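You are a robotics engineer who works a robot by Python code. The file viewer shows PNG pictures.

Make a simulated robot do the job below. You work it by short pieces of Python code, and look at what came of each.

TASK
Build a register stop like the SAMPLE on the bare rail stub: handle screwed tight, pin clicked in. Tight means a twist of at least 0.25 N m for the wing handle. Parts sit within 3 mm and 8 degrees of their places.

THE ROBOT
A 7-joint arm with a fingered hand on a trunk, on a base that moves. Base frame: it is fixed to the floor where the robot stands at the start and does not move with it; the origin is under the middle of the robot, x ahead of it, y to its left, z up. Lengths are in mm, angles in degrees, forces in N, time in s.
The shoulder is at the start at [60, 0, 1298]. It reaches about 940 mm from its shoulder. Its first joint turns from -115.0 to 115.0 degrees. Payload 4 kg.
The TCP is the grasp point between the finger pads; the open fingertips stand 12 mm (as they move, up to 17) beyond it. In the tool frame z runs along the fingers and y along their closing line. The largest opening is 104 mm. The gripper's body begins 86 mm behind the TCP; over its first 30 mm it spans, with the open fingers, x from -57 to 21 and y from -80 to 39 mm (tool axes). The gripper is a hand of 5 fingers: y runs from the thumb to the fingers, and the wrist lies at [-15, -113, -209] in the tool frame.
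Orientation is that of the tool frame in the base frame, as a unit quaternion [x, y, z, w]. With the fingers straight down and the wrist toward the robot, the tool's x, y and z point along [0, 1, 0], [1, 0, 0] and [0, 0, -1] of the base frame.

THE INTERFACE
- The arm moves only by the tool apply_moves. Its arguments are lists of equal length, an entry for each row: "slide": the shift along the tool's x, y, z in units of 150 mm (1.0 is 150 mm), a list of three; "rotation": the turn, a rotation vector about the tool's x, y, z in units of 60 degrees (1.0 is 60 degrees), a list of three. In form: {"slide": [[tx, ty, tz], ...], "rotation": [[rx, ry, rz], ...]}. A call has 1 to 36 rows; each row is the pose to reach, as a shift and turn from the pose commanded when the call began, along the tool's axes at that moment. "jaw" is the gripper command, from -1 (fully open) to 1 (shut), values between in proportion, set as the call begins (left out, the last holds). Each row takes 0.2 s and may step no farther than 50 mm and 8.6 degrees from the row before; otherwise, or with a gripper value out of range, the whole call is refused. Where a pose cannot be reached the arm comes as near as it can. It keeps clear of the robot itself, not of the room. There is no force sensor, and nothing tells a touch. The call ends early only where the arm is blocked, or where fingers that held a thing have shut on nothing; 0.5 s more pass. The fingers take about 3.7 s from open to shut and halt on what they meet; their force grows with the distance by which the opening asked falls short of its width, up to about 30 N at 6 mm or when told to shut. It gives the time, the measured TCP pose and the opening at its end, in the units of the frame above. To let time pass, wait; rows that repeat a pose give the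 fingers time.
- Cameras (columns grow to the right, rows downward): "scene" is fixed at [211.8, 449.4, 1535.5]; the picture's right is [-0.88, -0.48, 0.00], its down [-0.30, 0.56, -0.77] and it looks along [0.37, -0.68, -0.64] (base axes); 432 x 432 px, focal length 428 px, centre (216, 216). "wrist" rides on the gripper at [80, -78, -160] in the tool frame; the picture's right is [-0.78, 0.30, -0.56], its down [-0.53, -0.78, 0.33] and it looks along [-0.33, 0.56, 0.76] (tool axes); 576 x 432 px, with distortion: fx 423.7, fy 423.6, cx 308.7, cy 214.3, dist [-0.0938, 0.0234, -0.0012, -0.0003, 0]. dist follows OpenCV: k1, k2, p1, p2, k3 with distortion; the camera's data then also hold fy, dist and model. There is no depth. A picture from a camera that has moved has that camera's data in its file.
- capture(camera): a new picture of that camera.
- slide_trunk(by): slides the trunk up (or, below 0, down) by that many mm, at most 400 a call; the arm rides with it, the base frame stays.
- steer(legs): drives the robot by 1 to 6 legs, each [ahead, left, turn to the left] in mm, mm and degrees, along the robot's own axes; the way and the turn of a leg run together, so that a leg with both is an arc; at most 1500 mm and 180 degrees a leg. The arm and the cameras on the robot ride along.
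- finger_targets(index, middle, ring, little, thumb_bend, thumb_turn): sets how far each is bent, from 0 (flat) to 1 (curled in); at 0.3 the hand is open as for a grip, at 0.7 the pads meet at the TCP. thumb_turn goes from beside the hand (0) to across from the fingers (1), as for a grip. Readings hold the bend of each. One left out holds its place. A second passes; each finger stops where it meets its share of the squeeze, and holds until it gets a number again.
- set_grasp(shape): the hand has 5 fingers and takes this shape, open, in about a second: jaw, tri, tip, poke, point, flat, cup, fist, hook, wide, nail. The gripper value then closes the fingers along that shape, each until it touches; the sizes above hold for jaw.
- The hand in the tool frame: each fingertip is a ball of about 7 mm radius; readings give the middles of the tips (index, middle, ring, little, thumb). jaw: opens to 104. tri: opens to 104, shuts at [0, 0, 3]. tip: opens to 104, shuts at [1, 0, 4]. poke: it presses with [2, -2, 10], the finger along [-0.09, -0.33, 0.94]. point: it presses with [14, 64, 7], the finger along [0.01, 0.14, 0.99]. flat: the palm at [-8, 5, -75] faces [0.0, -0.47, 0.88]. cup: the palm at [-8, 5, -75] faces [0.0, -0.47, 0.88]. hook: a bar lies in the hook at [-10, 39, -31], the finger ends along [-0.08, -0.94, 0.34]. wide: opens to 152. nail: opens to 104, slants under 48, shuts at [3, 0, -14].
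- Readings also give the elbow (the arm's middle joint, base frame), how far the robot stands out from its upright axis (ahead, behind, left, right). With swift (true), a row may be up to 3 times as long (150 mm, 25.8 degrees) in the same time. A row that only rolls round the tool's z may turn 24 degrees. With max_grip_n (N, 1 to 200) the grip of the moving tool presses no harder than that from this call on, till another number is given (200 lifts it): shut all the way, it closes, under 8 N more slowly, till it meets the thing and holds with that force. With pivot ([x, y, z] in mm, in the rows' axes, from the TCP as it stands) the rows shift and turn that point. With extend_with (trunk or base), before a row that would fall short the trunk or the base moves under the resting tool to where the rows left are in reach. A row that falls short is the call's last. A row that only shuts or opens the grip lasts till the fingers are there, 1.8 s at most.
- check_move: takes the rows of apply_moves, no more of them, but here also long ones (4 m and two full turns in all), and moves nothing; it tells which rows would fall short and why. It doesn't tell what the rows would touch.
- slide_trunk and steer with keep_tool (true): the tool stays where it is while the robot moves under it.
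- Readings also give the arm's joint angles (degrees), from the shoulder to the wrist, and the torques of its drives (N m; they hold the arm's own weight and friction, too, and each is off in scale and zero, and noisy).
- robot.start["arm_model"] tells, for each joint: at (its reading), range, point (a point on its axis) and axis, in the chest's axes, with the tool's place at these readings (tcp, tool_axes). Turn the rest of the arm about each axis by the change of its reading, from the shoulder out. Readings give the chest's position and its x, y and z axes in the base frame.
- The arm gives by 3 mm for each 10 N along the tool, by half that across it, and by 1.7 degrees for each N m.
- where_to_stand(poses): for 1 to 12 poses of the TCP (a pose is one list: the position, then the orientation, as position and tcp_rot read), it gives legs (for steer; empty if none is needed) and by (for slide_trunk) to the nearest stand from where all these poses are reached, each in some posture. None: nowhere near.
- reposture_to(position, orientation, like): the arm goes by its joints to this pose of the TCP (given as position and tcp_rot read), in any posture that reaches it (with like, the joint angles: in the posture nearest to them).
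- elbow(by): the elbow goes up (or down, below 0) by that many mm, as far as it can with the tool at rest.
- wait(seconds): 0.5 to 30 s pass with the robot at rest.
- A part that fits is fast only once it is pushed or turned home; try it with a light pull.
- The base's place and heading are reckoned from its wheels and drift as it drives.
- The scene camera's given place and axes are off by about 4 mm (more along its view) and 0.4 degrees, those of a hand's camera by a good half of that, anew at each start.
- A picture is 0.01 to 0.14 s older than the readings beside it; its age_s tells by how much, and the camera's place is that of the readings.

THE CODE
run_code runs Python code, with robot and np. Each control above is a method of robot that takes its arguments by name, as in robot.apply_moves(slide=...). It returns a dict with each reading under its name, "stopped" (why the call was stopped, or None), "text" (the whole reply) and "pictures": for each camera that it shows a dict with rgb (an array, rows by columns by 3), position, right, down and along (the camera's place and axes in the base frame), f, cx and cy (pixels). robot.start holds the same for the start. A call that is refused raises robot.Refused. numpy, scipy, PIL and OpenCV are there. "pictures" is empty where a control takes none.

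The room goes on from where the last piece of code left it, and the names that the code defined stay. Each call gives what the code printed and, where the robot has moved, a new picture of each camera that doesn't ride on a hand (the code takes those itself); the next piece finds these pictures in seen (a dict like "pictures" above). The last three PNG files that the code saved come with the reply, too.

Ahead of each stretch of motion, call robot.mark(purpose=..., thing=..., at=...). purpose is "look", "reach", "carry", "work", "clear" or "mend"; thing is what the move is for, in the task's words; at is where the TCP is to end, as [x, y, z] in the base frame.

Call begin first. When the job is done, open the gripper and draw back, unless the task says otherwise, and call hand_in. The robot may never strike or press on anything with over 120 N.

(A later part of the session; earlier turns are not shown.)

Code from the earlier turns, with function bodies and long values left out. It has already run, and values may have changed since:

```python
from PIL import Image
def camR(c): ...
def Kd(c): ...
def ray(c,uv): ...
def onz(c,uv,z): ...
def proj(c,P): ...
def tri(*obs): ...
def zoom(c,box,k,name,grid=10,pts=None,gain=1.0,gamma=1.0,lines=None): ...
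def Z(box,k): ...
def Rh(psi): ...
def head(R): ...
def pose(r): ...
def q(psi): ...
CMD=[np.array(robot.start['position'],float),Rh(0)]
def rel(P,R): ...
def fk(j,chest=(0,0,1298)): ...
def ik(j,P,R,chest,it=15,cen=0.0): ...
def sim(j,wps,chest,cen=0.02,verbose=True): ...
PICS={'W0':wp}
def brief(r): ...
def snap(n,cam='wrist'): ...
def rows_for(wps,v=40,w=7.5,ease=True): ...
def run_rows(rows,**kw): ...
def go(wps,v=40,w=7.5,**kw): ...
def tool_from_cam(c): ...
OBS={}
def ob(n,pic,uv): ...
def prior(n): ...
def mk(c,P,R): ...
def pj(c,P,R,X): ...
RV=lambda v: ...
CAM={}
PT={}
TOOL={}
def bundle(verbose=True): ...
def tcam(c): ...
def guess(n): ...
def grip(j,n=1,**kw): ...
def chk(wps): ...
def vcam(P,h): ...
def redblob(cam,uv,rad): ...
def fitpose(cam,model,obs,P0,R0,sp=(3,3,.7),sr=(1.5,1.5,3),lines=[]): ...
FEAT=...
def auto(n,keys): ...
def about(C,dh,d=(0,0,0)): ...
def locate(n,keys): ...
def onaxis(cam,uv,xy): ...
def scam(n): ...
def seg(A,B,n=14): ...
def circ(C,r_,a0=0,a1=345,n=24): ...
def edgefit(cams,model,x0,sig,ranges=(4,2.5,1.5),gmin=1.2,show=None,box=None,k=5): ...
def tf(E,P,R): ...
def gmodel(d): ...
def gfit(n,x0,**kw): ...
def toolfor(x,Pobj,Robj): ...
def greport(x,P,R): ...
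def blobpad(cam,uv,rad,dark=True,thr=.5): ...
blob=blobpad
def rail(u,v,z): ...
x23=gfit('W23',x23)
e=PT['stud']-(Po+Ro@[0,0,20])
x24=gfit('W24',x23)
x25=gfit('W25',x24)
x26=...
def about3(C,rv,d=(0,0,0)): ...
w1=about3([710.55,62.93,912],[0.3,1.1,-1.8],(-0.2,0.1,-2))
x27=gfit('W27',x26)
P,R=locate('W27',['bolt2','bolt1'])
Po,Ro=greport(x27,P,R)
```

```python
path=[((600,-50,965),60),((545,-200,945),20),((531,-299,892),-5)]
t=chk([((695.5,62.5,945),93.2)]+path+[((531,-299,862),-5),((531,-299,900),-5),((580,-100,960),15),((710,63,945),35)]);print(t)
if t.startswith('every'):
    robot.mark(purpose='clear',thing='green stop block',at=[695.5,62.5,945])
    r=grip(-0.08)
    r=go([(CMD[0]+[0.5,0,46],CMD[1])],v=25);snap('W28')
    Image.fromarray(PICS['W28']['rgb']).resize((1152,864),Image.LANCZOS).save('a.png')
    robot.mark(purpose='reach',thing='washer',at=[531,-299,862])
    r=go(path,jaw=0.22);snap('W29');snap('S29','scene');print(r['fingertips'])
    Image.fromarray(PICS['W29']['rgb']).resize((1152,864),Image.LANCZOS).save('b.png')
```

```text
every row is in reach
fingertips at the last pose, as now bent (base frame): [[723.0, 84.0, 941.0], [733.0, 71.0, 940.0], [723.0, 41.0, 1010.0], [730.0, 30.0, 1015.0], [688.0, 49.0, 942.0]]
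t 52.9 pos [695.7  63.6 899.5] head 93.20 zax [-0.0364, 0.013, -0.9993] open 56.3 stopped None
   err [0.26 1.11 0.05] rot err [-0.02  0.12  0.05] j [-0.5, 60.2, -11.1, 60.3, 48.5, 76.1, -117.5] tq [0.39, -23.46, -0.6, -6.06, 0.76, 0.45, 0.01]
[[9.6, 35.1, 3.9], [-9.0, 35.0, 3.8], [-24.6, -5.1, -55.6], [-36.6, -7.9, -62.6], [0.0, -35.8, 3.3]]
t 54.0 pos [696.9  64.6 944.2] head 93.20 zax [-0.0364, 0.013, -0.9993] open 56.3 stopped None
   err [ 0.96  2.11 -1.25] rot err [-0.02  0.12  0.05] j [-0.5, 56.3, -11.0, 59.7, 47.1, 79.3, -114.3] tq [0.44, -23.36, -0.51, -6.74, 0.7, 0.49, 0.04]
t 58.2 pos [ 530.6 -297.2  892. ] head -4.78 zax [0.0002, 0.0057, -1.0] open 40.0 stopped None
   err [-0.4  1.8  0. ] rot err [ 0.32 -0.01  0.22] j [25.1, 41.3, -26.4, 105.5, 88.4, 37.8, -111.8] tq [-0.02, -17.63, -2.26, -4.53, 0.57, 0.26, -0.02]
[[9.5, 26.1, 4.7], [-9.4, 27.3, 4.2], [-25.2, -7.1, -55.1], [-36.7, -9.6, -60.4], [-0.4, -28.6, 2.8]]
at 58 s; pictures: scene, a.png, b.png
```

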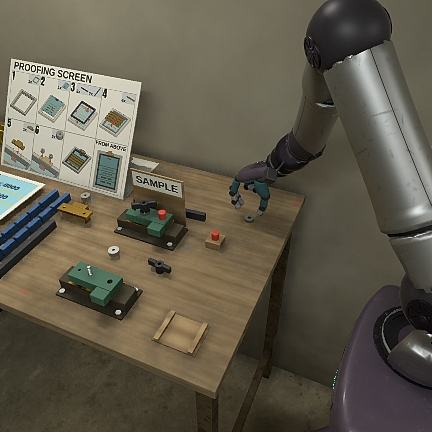

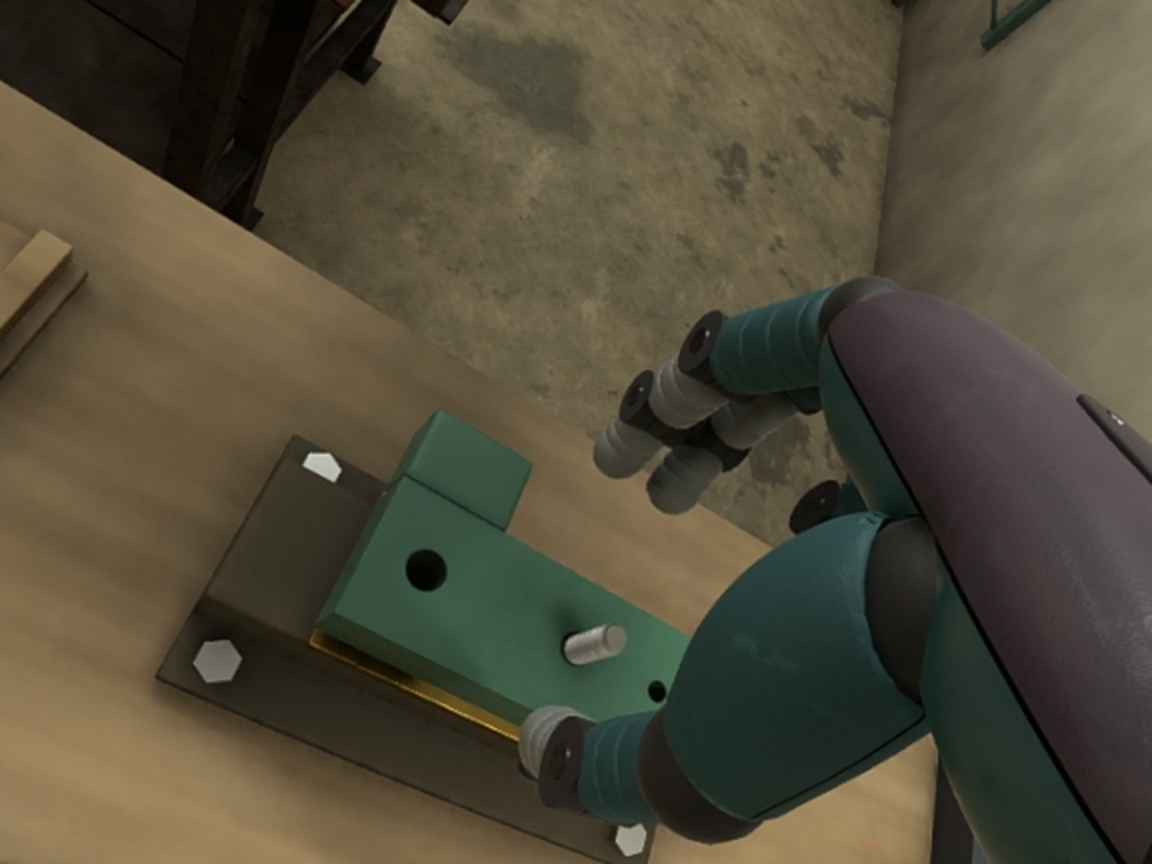

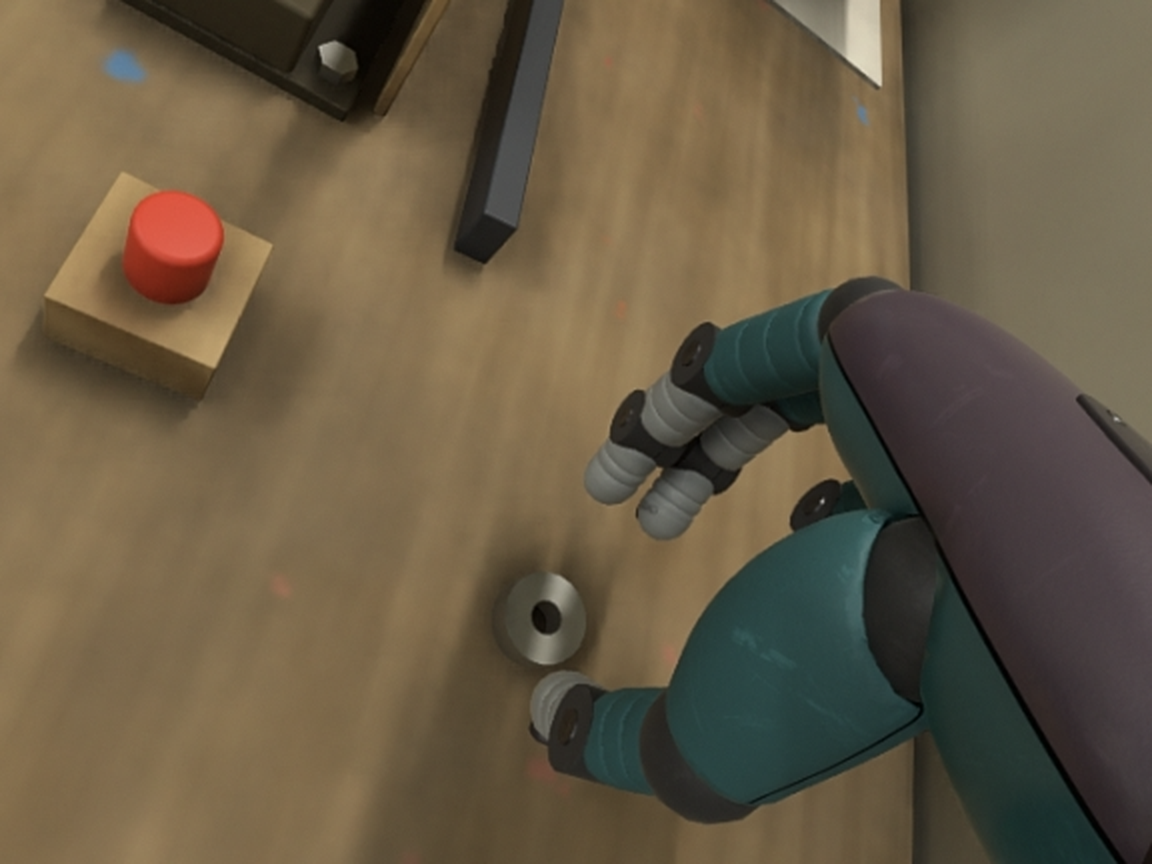

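```python
FEAT['washer']=(14,True);FEAT['bolt2']=(19,False)
auto('W29',['washer']);auto('W28',['bolt2','bolt1'])
zoom(PICS['W29'],(10,10,200,210),5,'a.png',gamma=.8)
zoom(PICS['W29'],(230,270,320,350),12,'b.png',gamma=.7)
zoom(PICS['W28'],(190,260,350,370),8,'c.png',gamma=.7)
```

```text
washer [272.01 308.42] [-0.51  0.66] [12.88 16.24] True
bolt2 [108.27 330.26] [ 0.77 -1.03] [20.8  22.29] True
bolt1 [315.22 419.44] [ 0.8  -0.55] [14.6  15.61] True
at 58 s; pictures: a.png, b.png, c.png
```

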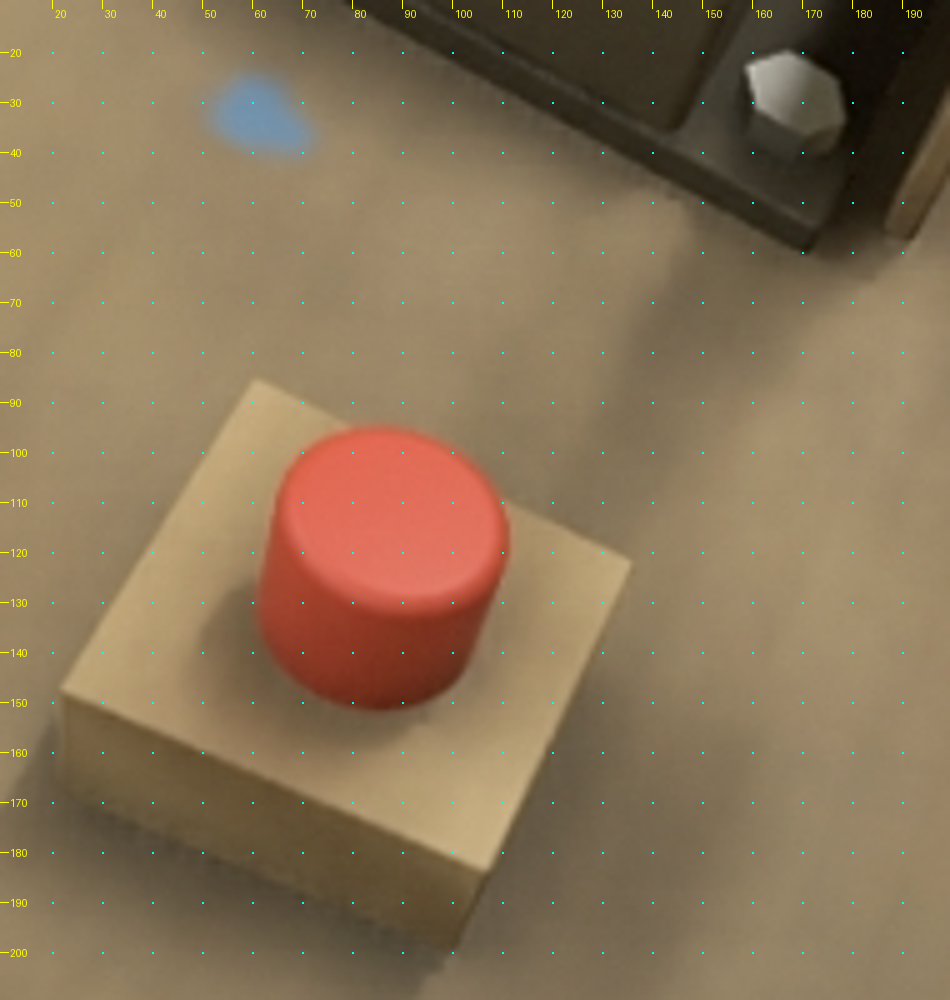

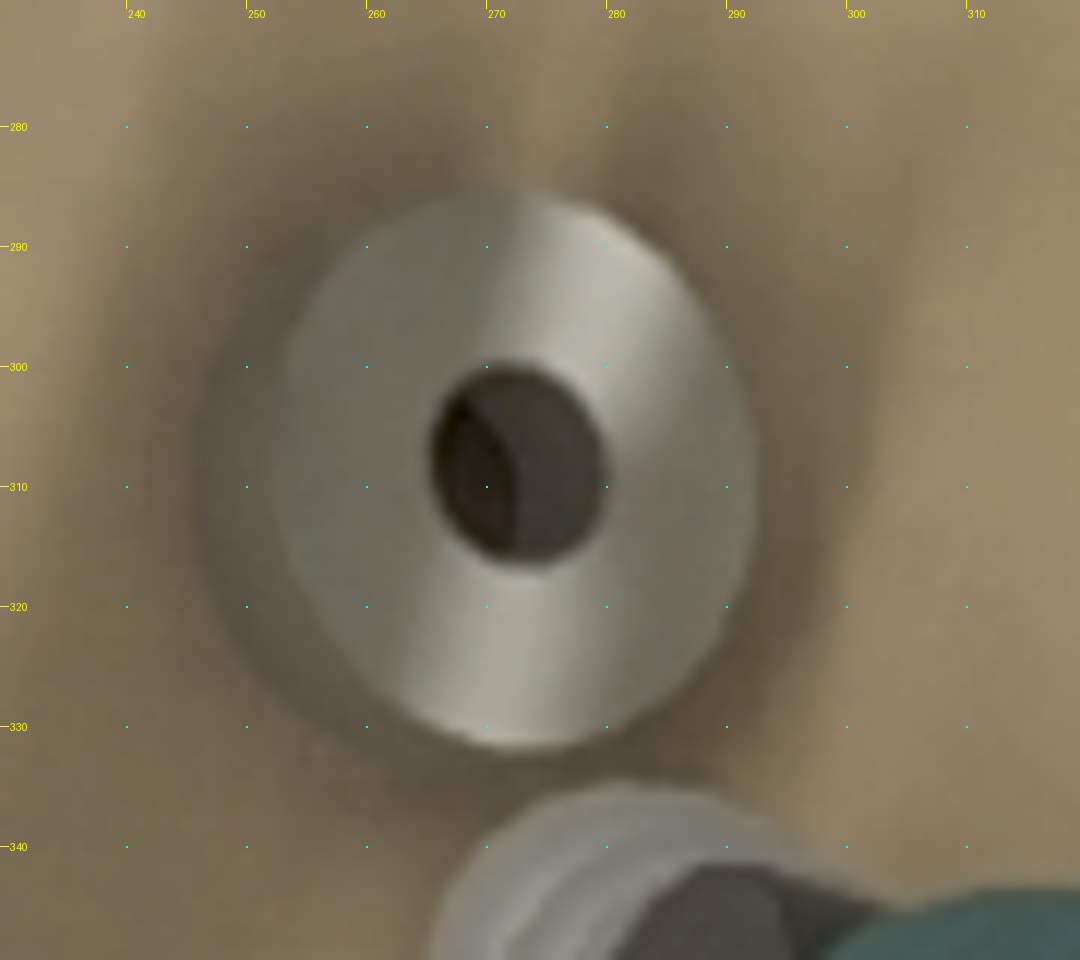

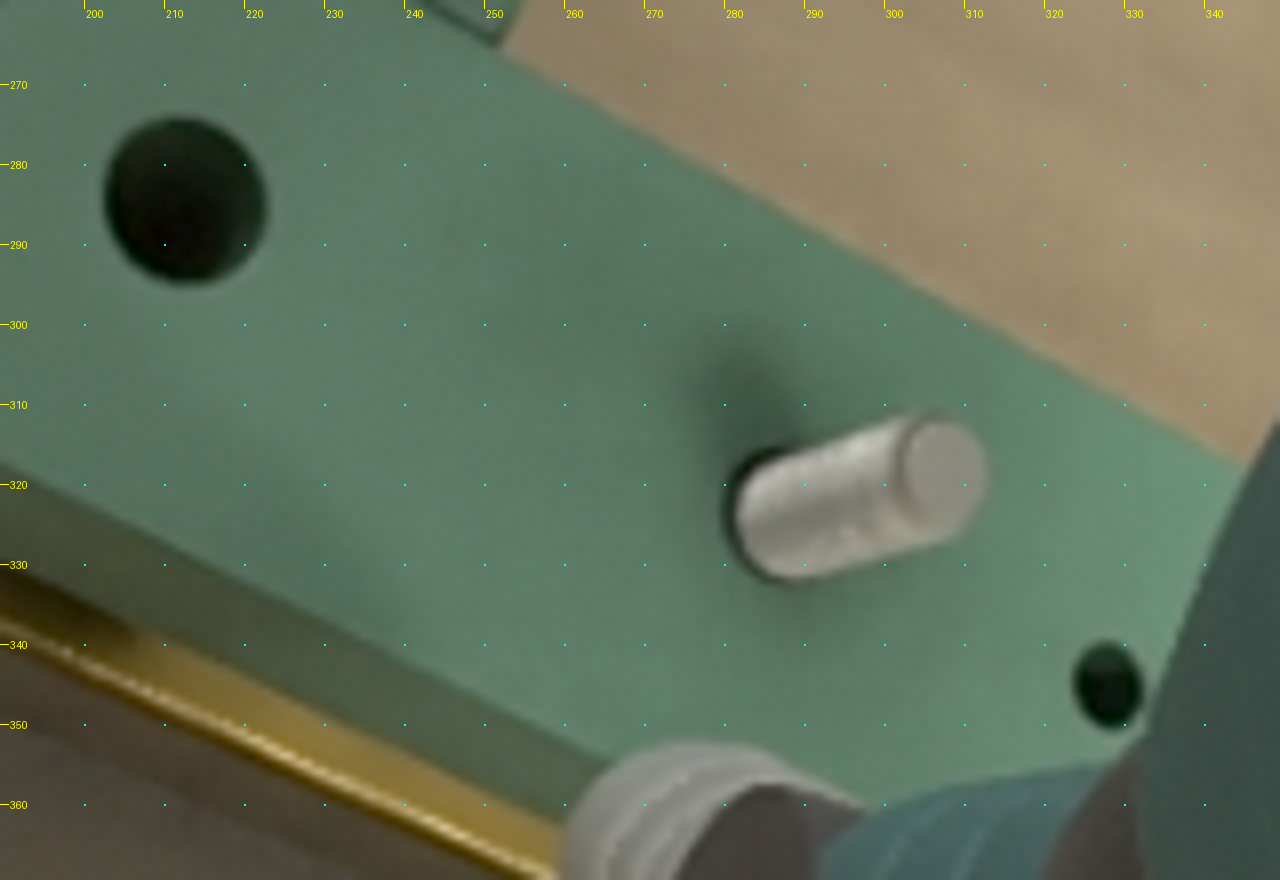

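```python
f=Z((10,10),5)
for n,p in [('pin',(394,514)),('blk1',(256,376)),('blk2',(59,689)),('blk3',(487,873)),('sbolt2',(796,94))]: ob(n,'W29',f(*p))
ob('washer','W29',Z((230,270),12)(519,465))
f=Z((190,260),8)
ob('stud','W28',f(945,474));ob('sock','W28',f(186,202));ob('gs','W28',f(1108,686));ob('sock','W27',blob(PICS['W27'],(247,259),20,thr=.6)[0])
for k,u in [('sock',-46),('gs',28)]:
    uv=proj(CAM['S0'],rail(u,0,905))[0];p,ev=blob(PICS['S29'],uv,4,thr=.55);print(p-uv);ob(k,'S0',p)
for k in ['W27','W28','W23']:OBS['bolt1'].pop(k,None)
OBS['bolt2'].pop('W26',None)
bundle(False)
for k in ['stud','sock','gs','washer','pin','handle','blk1','blk2','blk3','blue']:print(k,PT[k])
def wmodel(d): return [circ((0,0,0),d[0],n=36),circ((0,0,0),d[1]),circ((0,0,d[2]),d[0],-105,15,14),circ((0,0,d[2]),d[1],105,170,8)]
P,R=TOOL['W29'];w0=R.T@(PT['washer']-P);print(P,w0)
xw=edgefit(tcam(PICS['W29']),lambda x:tf(wmodel(x[3:]),x[:3],R.T@Rh(head(R))),[*w0,12,4.5,7],[1,1,.2,1,1,2],gmin=.8,show='a.png',box=(230,270,320,350),k=10)
```

```text
[-0.31  0.62]
[0.24 0.11]
cost 52.1 dof 234 handeye [ 2.11 -0.5   0.5  -0.07 -0.04  0.05] sd [0.35 0.3  1.86 0.07 0.06 0.05]
stud [710.77  62.87 925.06]
sock [664.88  60.38 904.07]
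gs [738.32  65.26 904.44]
washer [ 530.68 -298.83  858.01]
pin [ 561.82 -180.86  887.19]
handle [627.8  -51.14 871.93]
blk1 [ 577.97 -161.83  870.  ]
blk2 [ 542.14 -164.98  870.2 ]
blk3 [ 545.15 -200.52  870.2 ]
blue [ 619.21 -140.98  850.1 ]
[ 531.48 -297.48  891.8 ] [-1.53 -0.69 33.78]
x [-1.59 -0.68 33.78 11.97  4.37  8.04] sd [0.1  0.09 0.2  0.04 0.04 0.15]
  used 82 / 82 med|e| 0.10 [-0.0, 0.0, 0.1, 0.1]
at 58 s; pictures: a.png
```

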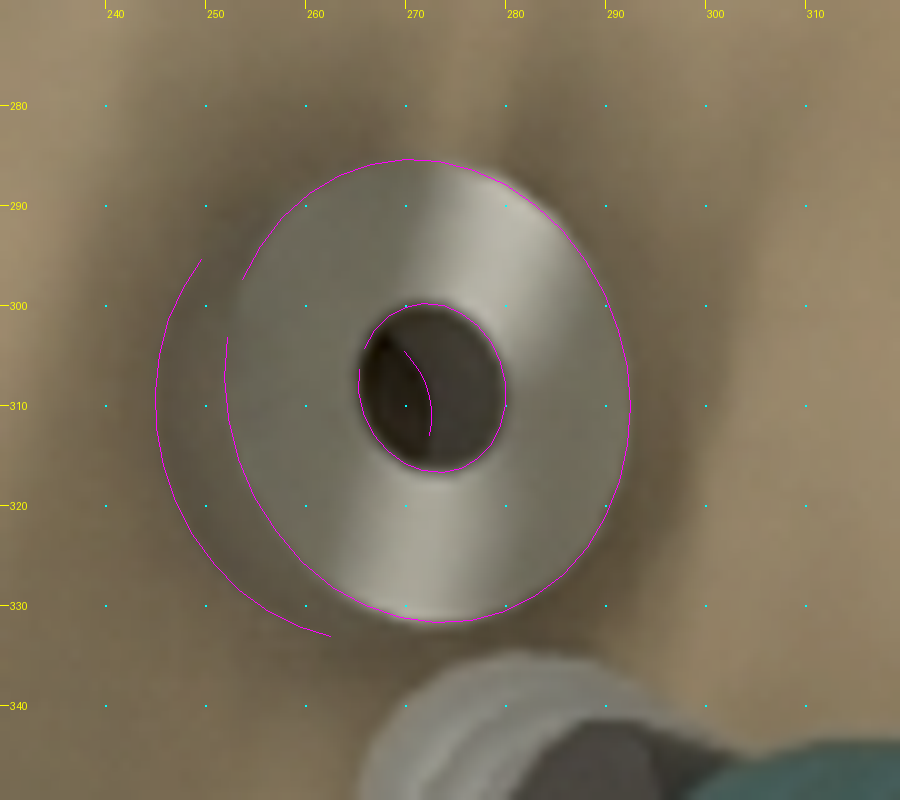

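```python
WD=np.array([12,4.4,8.0])
def wfit(n,x0,sig=(1.5,1.5,1.5,.2,.2),parts=None,**kw):
    m=parts or wmodel(WD)
    return edgefit(tcam(PICS[n]),lambda x:tf(m,x[:3],RV([x[3],x[4],0])),x0,sig,gmin=.8,**kw)
r=go([(CMD[0]+[-1.2,-1.3,-30.5],-5)],v=14,jaw=0.34);snap('W30');print(prior('W30')[0],r['fingertips'])
x30=wfit('W30',[0,0.5,3.3,0,0],show='a.png',box=(240,220,370,360),k=8)
```

```text
t 59.7 pos [ 531.1 -300.   864.1] head -4.78 zax [0.0002, 0.0057, -1.0] open 31.9 stopped None
   err [1.3 0.3 2.6] rot err [ 0.32 -0.01  0.22] j [26.8, 45.3, -24.3, 104.9, 93.8, 37.3, -117.6] tq [0.63, -16.75, -2.45, -3.91, 0.24, 0.35, 0.02]
[ 531.3  -299.21  863.42] [[9.6, 23.6, 4.1], [-8.5, 23.0, 5.0], [-25.2, -7.1, -55.1], [-37.3, -8.9, -62.3], [-0.5, -24.9, 2.4]]
x [ 0.12 -0.86  4.56  0.03  0.07] sd [0.2  0.19 0.4  0.18 0.18]
  used 80 / 82 med|e| 0.09 [-0.1, -0.0, 0.1, 0.0]
at 60 s; pictures: scene, a.png
```

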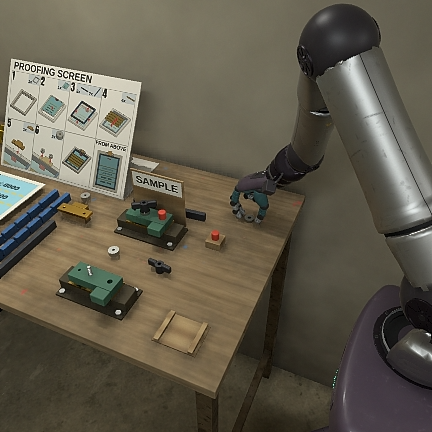

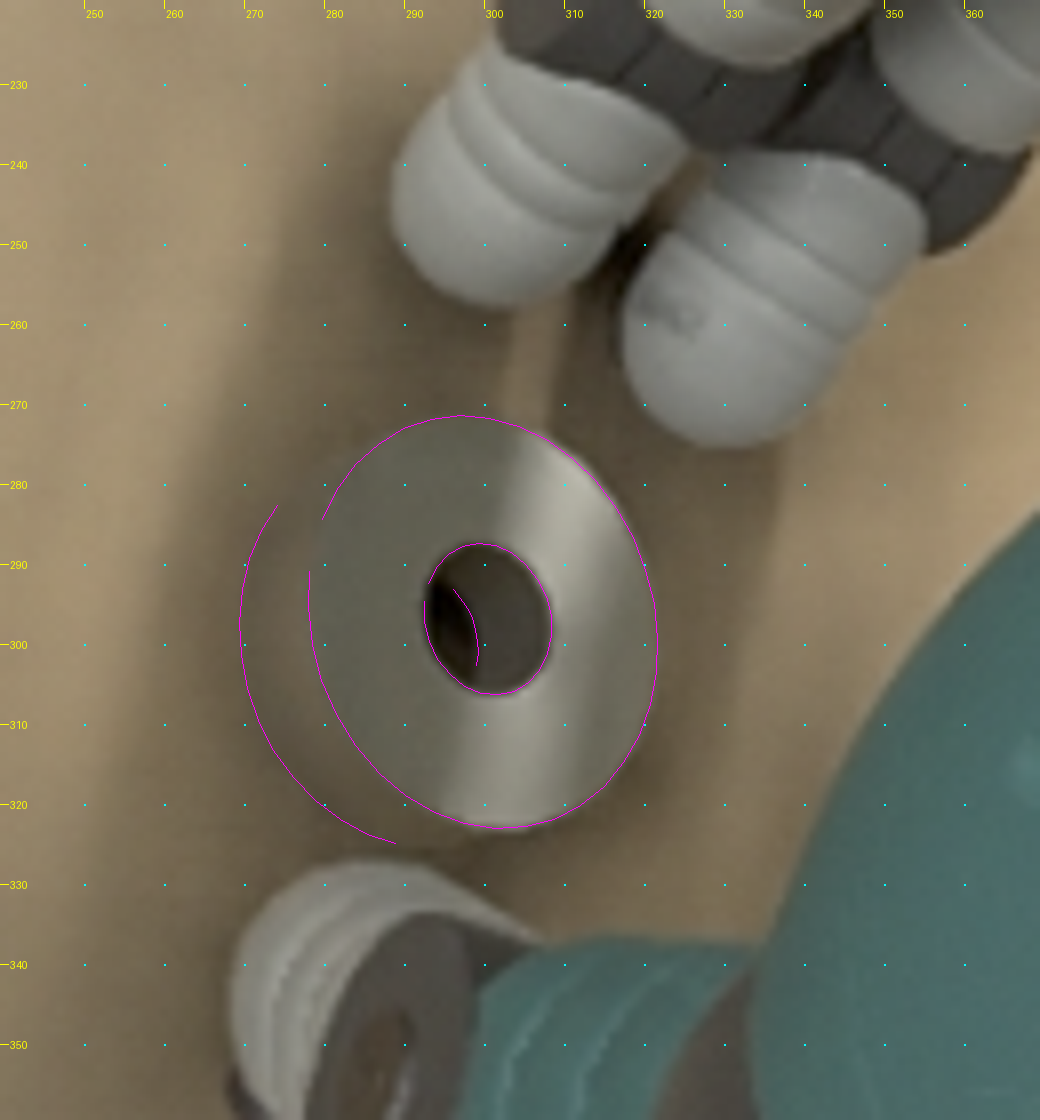

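```python
r=grip(1,max_grip_n=10);snap('W31')
WP=[circ((0,0,0),12,-45,45,12),circ((0,0,0),12,150,235,12),circ((0,0,0),4.4),circ((0,0,8),12,-50,15,10),circ((0,0,8),4.4,115,160,6)]
x31=wfit('W31',x30,(1.5,1.5,1.5,3,3),WP,show='a.png',box=(240,220,370,360),k=7)
robot.mark(purpose='carry',thing='washer',at=[710.7,62.9,917])
r=go([(CMD[0]+[0,0,20],-5)],v=8);snap('W32');print(r['fingertips'])
x32=wfit('W32',x31,(1.5,1.5,1.5,3,3),WP,show='b.png',box=(240,220,370,360),k=7)
```

```text
t 61.5 pos [ 530.9 -300.1  864.6] head -4.78 zax [0.0002, 0.0057, -1.0] open 11.4 stopped None
   err [1.1 0.2 3.1] rot err [ 0.32 -0.01  0.22] j [26.8, 45.2, -24.4, 104.9, 93.7, 37.3, -117.5] tq [0.19, -16.3, -1.92, -3.67, 0.4, 0.3, -0.05]
[[9.5, 13.9, 5.4], [-9.7, 13.2, 4.4], [-24.6, -6.6, -61.5], [-36.3, -7.9, -67.3], [-0.2, -16.1, 2.7]]
x [ 0.56 -0.43  4.48 -0.49  0.46] sd [0.27 0.26 0.56 0.78 0.6 ]
  used 59 / 64 med|e| 0.10 [-0.1, -0.0, -0.0, -0.0, 0.1]
t 62.8 pos [ 529.4 -299.   881.4] head -4.78 zax [0.0002, 0.0057, -1.0] open 10.2 stopped None
   err [-0.4  1.3 -0.1] rot err [ 0.32 -0.01  0.22] j [26.2, 42.6, -25.4, 105.3, 90.0, 37.6, -113.9] tq [0.16, -17.89, -2.7, -4.9, 0.42, 0.46, 0.04]
[[8.7, 11.5, 4.3], [-9.1, 11.3, 3.3], [-25.4, -4.9, -65.4], [-36.9, -5.4, -69.5], [0.2, -11.0, 2.1]]
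x [ 1.48  0.58  4.67 -7.1   0.75] sd [0.38 0.39 0.82 1.51 1.05]
  used 27 / 64 med|e| 0.43 [-0.3, -0.1, 0.3, 0.2, 0.3]
at 63 s; pictures: scene, a.png, b.png
```

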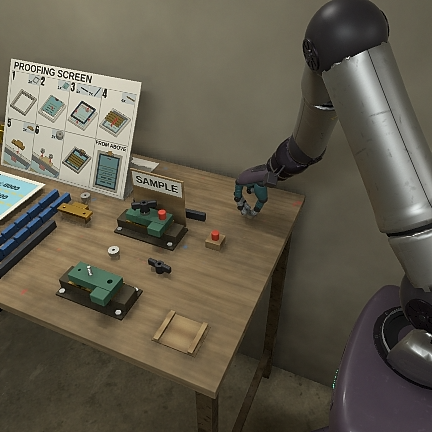

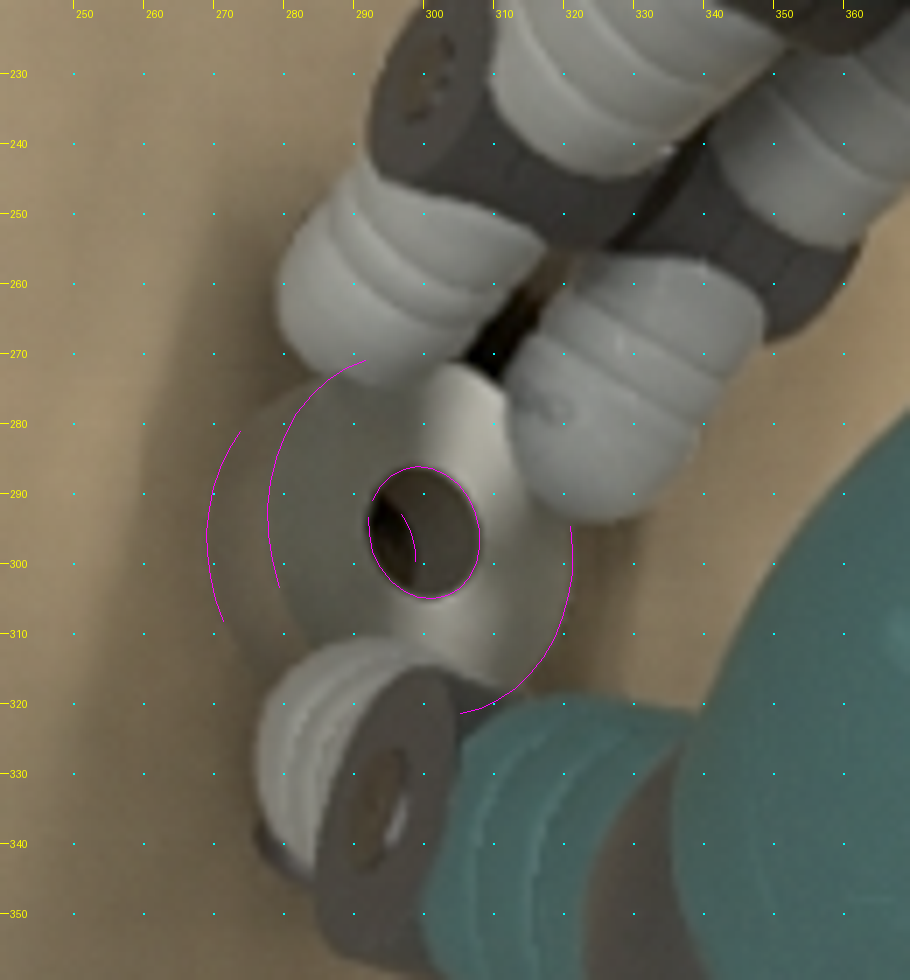

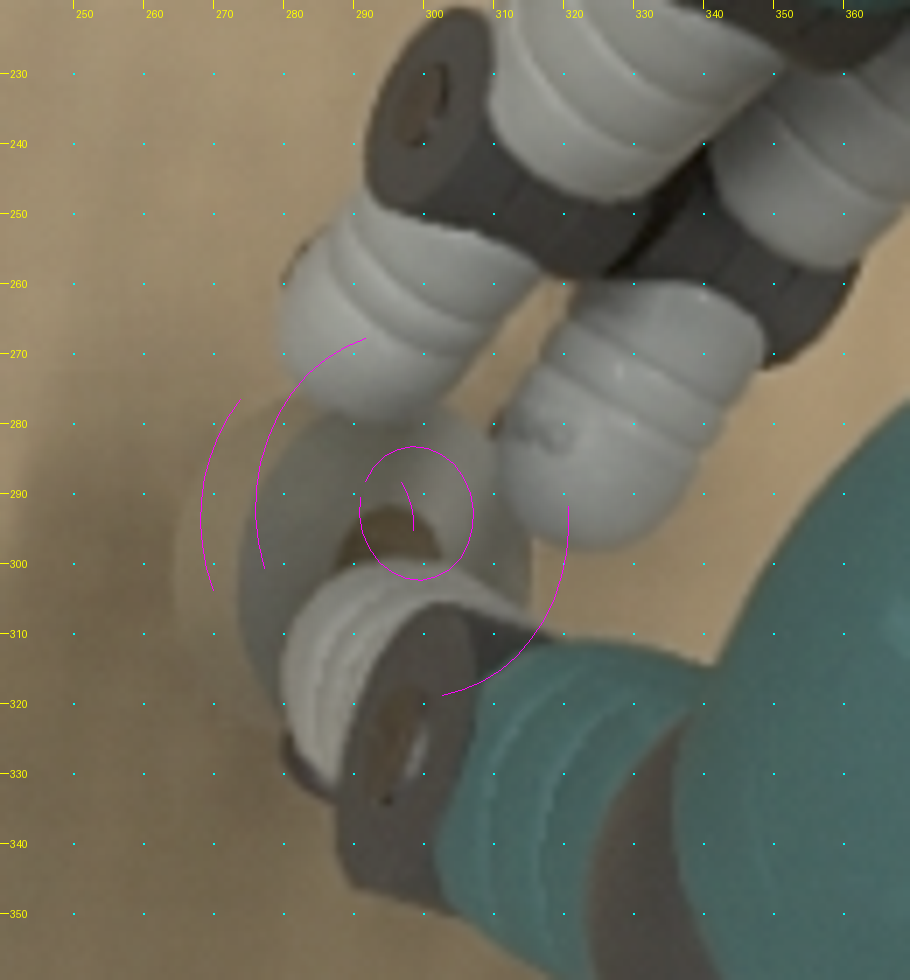

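```python
snap('W32b');snap('S32','scene')
WP2=[circ((0,0,0),12,-35,45,12),circ((0,0,0),12,150,190,6),circ((0,0,0),4.4,20,130,12),circ((0,0,8),12,-45,15,10)]
x32=wfit('W32b',[0,-1,9,0,0],(2,2,2,5,5),WP2,show='b.png',box=(240,220,370,360),k=7)
zoom(scam('S32'),(220,180,280,240),14,'a.png',gamma=.7,pts=proj(CAM['S0'],[PT['washer']]))
```

```text
x [  0.29  -2.63   7.96 -11.26   9.28] sd [0.36 0.38 0.82 1.35 0.62]
  used 37 / 40 med|e| 0.07 [-0.1, 0.1, 0.0, -0.0]
at 63 s; pictures: b.png, a.png
```

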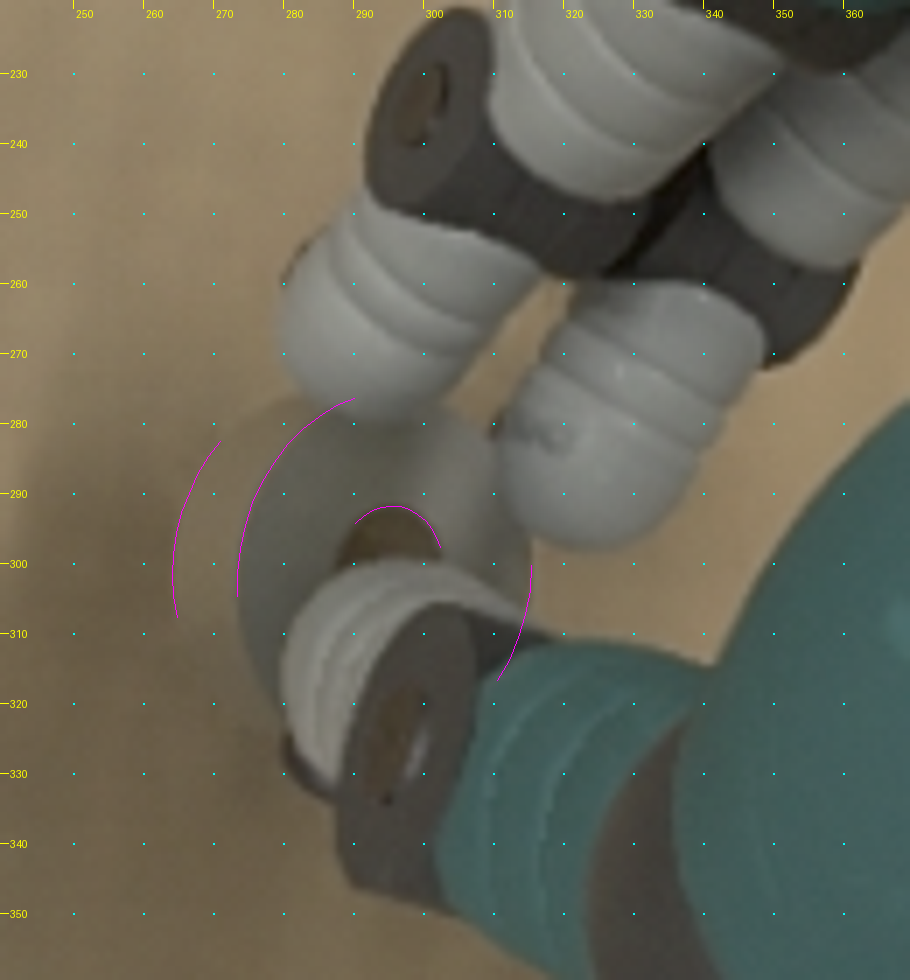

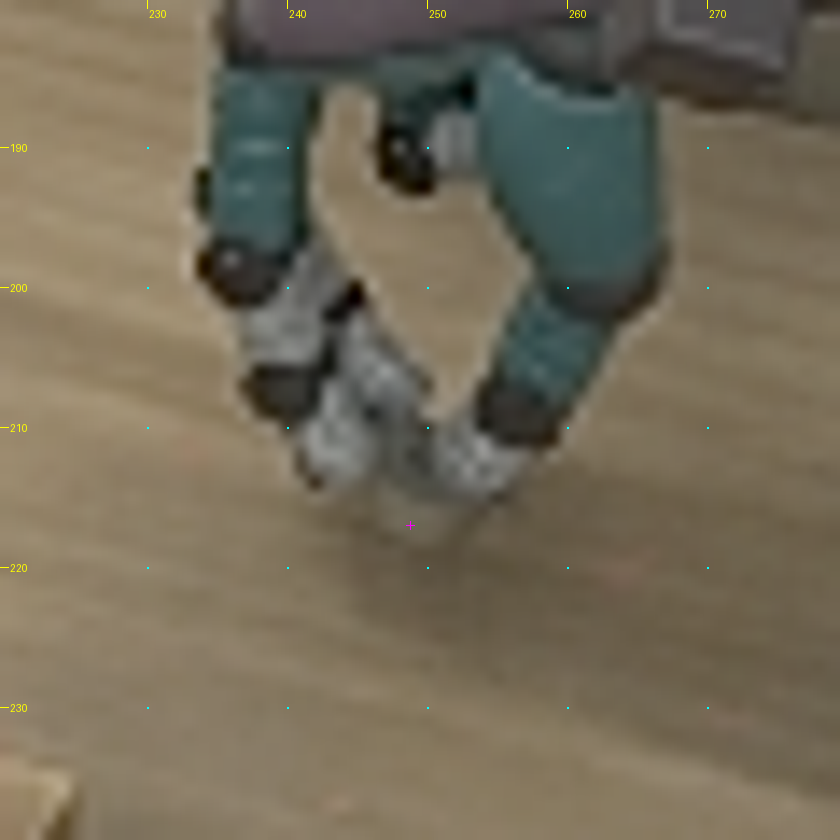

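```python
robot.mark(purpose='mend',thing='washer',at=[530,-300,867])
r=go([((529.8,-300.3,867),-5)],v=7)
r=grip(0.3)
r=go([((529.8,-302,876),-5)],v=10)
r=robot.set_grasp(shape='nail');brief(r);print(r['fingertips'])
r=grip(0.33);snap('W33');snap('S33','scene');print(r['bend'])
P,R=prior('W33');print(P)
zoom(PICS['W33'],(230,200,400,380),6,'b.png',gamma=.7,pts=proj(tcam(PICS['W33']),r['fingertips']))
zoom(scam('S33'),(220,180,280,240),12,'a.png',gamma=.7,pts=proj(CAM['S0'],[PT['washer']]))
```

```text
t 63.9 pos [ 529.7 -299.6  868. ] head -4.78 zax [0.0002, 0.0057, -1.0] open 10.2 stopped None
   err [-0.1  0.7  1. ] rot err [ 0.32 -0.01  0.22] j [26.9, 44.3, -24.4, 105.2, 92.6, 37.3, -116.7] tq [0.59, -16.29, -2.13, -4.14, 0.42, 0.19, -0.06]
t 65.0 pos [ 530.5 -299.5  866.8] head -4.78 zax [0.0002, 0.0057, -1.0] open 36.2 stopped None
   err [ 0.7  0.8 -0.2] rot err [ 0.32 -0.01  0.22] j [27.0, 44.4, -24.4, 105.2, 92.8, 37.3, -116.9] tq [0.36, -18.0, -2.31, -4.58, 0.48, 0.4, 0.01]
[[9.4, 25.0, 4.2], [-9.7, 25.5, 4.2], [-25.6, -6.8, -55.5], [-36.3, -8.0, -62.1], [-0.1, -25.7, 3.4]]
t 65.7 pos [ 528.9 -302.4  875.7] head -4.78 zax [0.0002, 0.0057, -1.0] open 36.5 stopped None
   err [-0.9 -0.4 -0.3] rot err [ 0.32 -0.01  0.22] j [26.8, 43.5, -24.9, 104.9, 90.8, 37.5, -114.9] tq [0.35, -17.89, -2.64, -4.87, 0.38, 0.47, 0.04]
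t 66.6 pos [ 528.8 -302.7  875.9] head -4.78 zax [0.0002, 0.0057, -1.0] open 97.1 stopped None
   err [-1.  -0.7 -0.1] rot err [ 0.32 -0.01  0.22] j [26.8, 43.5, -24.9, 104.9, 90.8, 37.6, -114.9] tq [0.34, -17.4, -2.37, -4.53, 0.52, 0.38, 0.0]
[[2.0, 58.0, 2.3], [-8.7, -3.6, -45.3], [-25.1, -7.1, -55.2], [-36.3, -8.0, -62.1], [0.7, -58.3, 1.3]]
t 68.7 pos [ 528.8 -302.6  875.8] head -4.78 zax [0.0002, 0.0057, -1.0] open 34.5 stopped None
   err [-1.  -0.6 -0.2] rot err [ 0.32 -0.01  0.22] j [26.8, 43.5, -24.9, 104.9, 90.8, 37.6, -114.9] tq [0.38, -17.42, -2.37, -4.55, 0.49, 0.37, -0.01]
[[1.8, 24.2, -14.5], [-8.3, -4.1, -46.6], [-24.9, -7.4, -56.2], [-36.9, -8.4, -62.1], [2.4, -24.6, -14.5]]
[0.68, 0.93, 0.95, 0.96, 0.48, 1.0]
[ 529.58 -301.84  875.93]
at 69 s; pictures: scene, b.png, a.png
```

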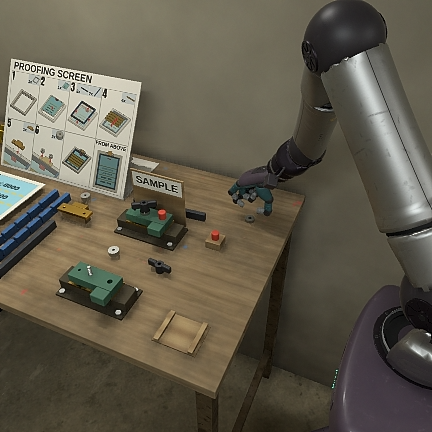

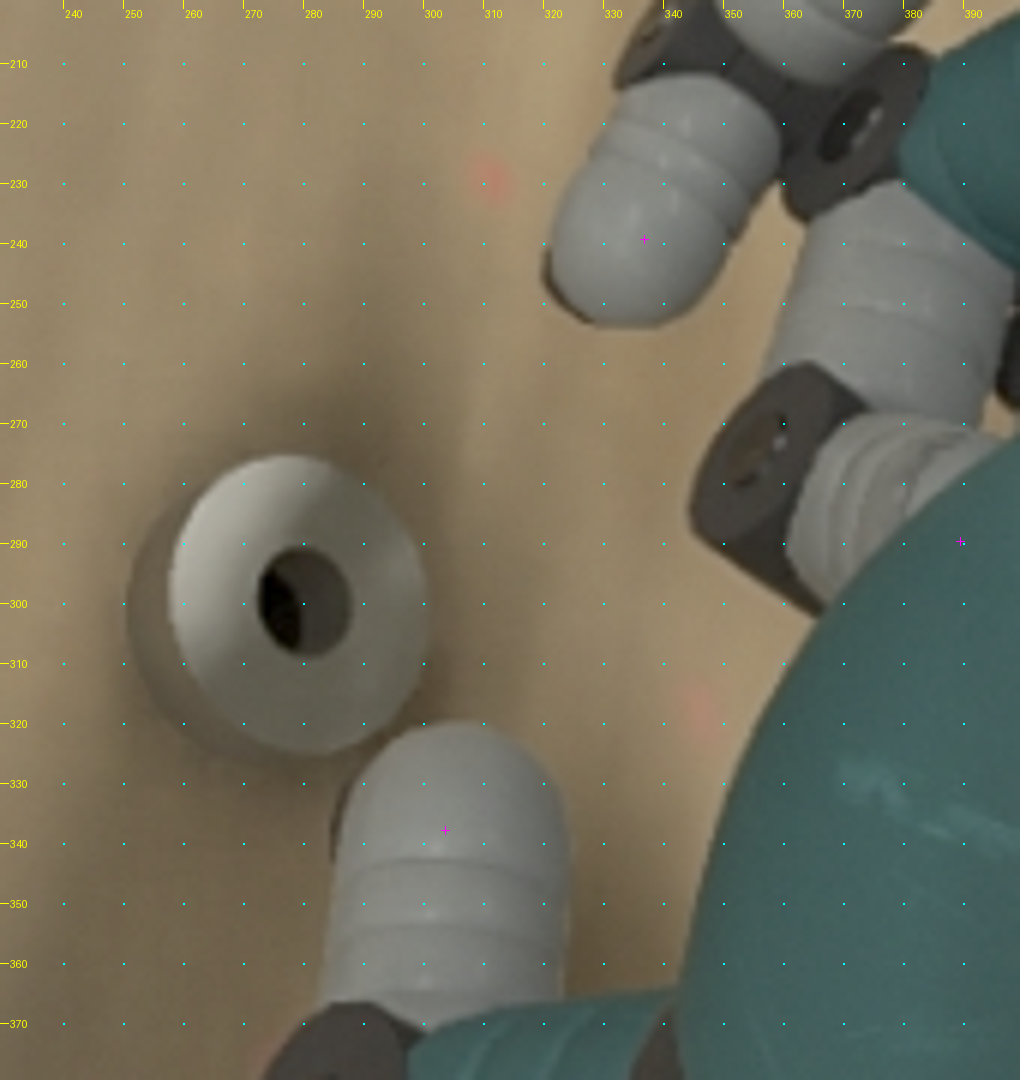

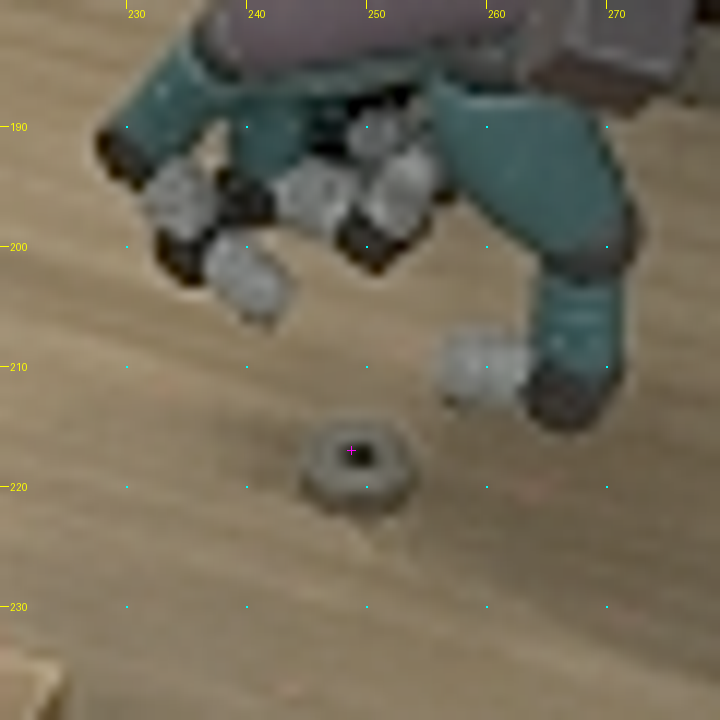

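```python
x33=wfit('W33',[2.3,0,17.3,0,0]);P,R=prior('W33');Ww=P+R@x33[:3];print(Ww)
d=Rh(-4.8)@np.array([x33[0]-2.3,x33[1]+0.2,0])
tgt=np.array([CMD[0][0]+d[0]-0.5,CMD[0][1]+d[1]-0.2,843.5]);print(tgt)
robot.mark(purpose='reach',thing='washer',at=list(tgt))
r=go([(tgt,-5)],v=12);snap('W34');print(prior('W34')[0],r['fingertips'])
x34=wfit('W34',[2.3,0,-14,0,0],parts=WP,show='a.png',box=(260,220,390,360),k=7)
```

```text
x [ 3.33 -1.53 17.74  0.01  0.  ] sd [0.18 0.18 0.42 0.18 0.18]
  used 82 / 82 med|e| 0.10 [0.0, 0.0, -0.0, 0.0]
[ 528.34 -298.32  858.2 ]
[ 528.06 -301.06  843.5 ]
t 70.0 pos [ 527.8 -300.1  845.6] head -4.78 zax [0.0002, 0.0057, -1.0] open 34.7 stopped None
   err [-0.26  0.96  2.1 ] rot err [ 0.32 -0.01  0.22] j [28.3, 47.5, -22.8, 104.8, 97.0, 37.0, -121.5] tq [0.17, -17.56, -1.97, -3.89, 0.54, 0.39, -0.04]
[ 528.26 -300.28  844.82] [[2.0, 25.8, -13.9], [-8.3, -4.1, -46.6], [-24.9, -7.4, -56.2], [-36.9, -8.4, -62.1], [2.4, -24.6, -14.5]]
x [  2.11  -0.29 -13.92  -0.02   0.01] sd [0.21 0.21 0.4  0.19 0.18]
  used 63 / 64 med|e| 0.09 [-0.0, -0.1, 0.1, -0.0, 0.1]
at 70 s; pictures: scene, a.png
```

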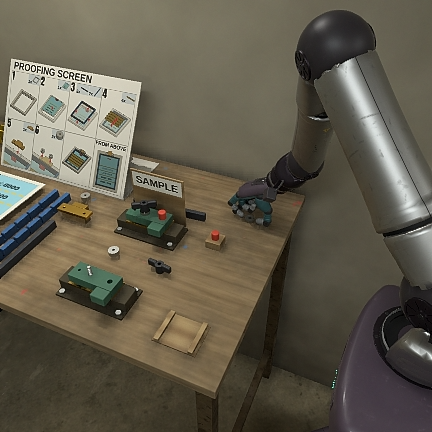

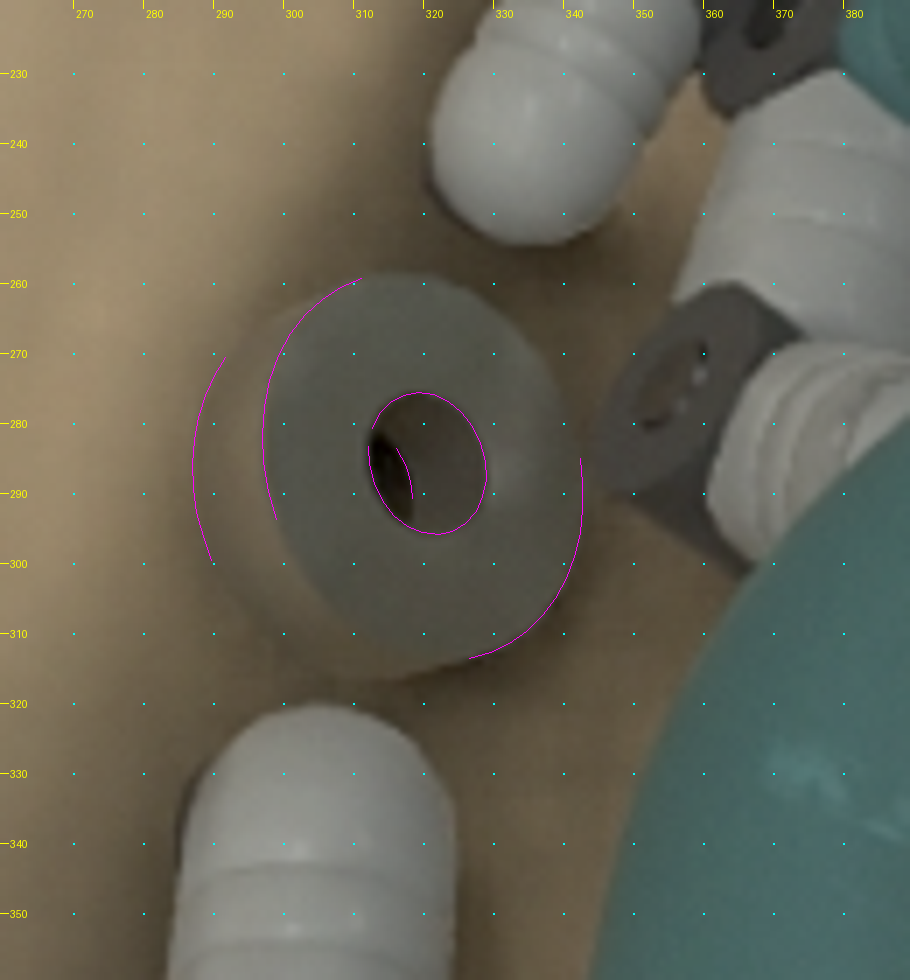

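```python
r=grip(1,max_grip_n=5);snap('W35')
x35=wfit('W35',x34,(1.5,1.5,1.5,3,3),WP,show='a.png',box=(260,220,390,360),k=7)
robot.mark(purpose='carry',thing='washer',at=[710.7,62.9,899])
r=go([(CMD[0]+[0,0,18],-5)],v=8);snap('W36');print(r['fingertips'])
x36=wfit('W36',x35,(1.5,1.5,1.5,4,4),WP,show='b.png',box=(260,220,390,360),k=7)
```

```text
t 71.6 pos [ 527.8 -300.   845.7] head -4.78 zax [0.0002, 0.0057, -1.0] open 17.3 stopped None
   err [-0.26  1.06  2.2 ] rot err [ 0.32 -0.01  0.22] j [28.3, 47.5, -22.8, 104.8, 97.0, 36.9, -121.6] tq [0.37, -17.57, -2.17, -3.95, 0.41, 0.44, -0.01]
[[2.7, 16.3, -13.0], [-9.8, -4.9, -53.4], [-25.3, -6.8, -61.4], [-36.1, -7.7, -66.8], [2.5, -18.1, -14.5]]
x [  2.35  -1.09 -14.4    1.96   0.28] sd [0.24 0.24 0.46 0.68 0.52]
  used 60 / 64 med|e| 0.09 [0.0, -0.0, 0.0, 0.0, -0.0]
t 72.9 pos [ 526.9 -298.   862.6] head -4.78 zax [0.0002, 0.0057, -1.0] open 17.2 stopped None
   err [-1.16  3.06  1.1 ] rot err [ 0.32 -0.01  0.22] j [27.6, 44.9, -23.5, 105.5, 93.8, 36.9, -118.4] tq [-0.1, -18.19, -2.51, -4.08, 0.39, 0.34, 0.03]
[[2.7, 16.3, -13.0], [-9.3, -2.4, -57.7], [-25.0, -5.6, -63.5], [-36.6, -6.3, -68.8], [2.5, -18.1, -14.5]]
x [  2.21  -0.88 -14.13  -0.42   1.38] sd [0.24 0.24 0.47 0.83 0.52]
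  used 63 / 64 med|e| 0.16 [-0.0, -0.0, 0.2, -0.0, 0.4]
at 73 s; pictures: scene, a.png, b.png
```

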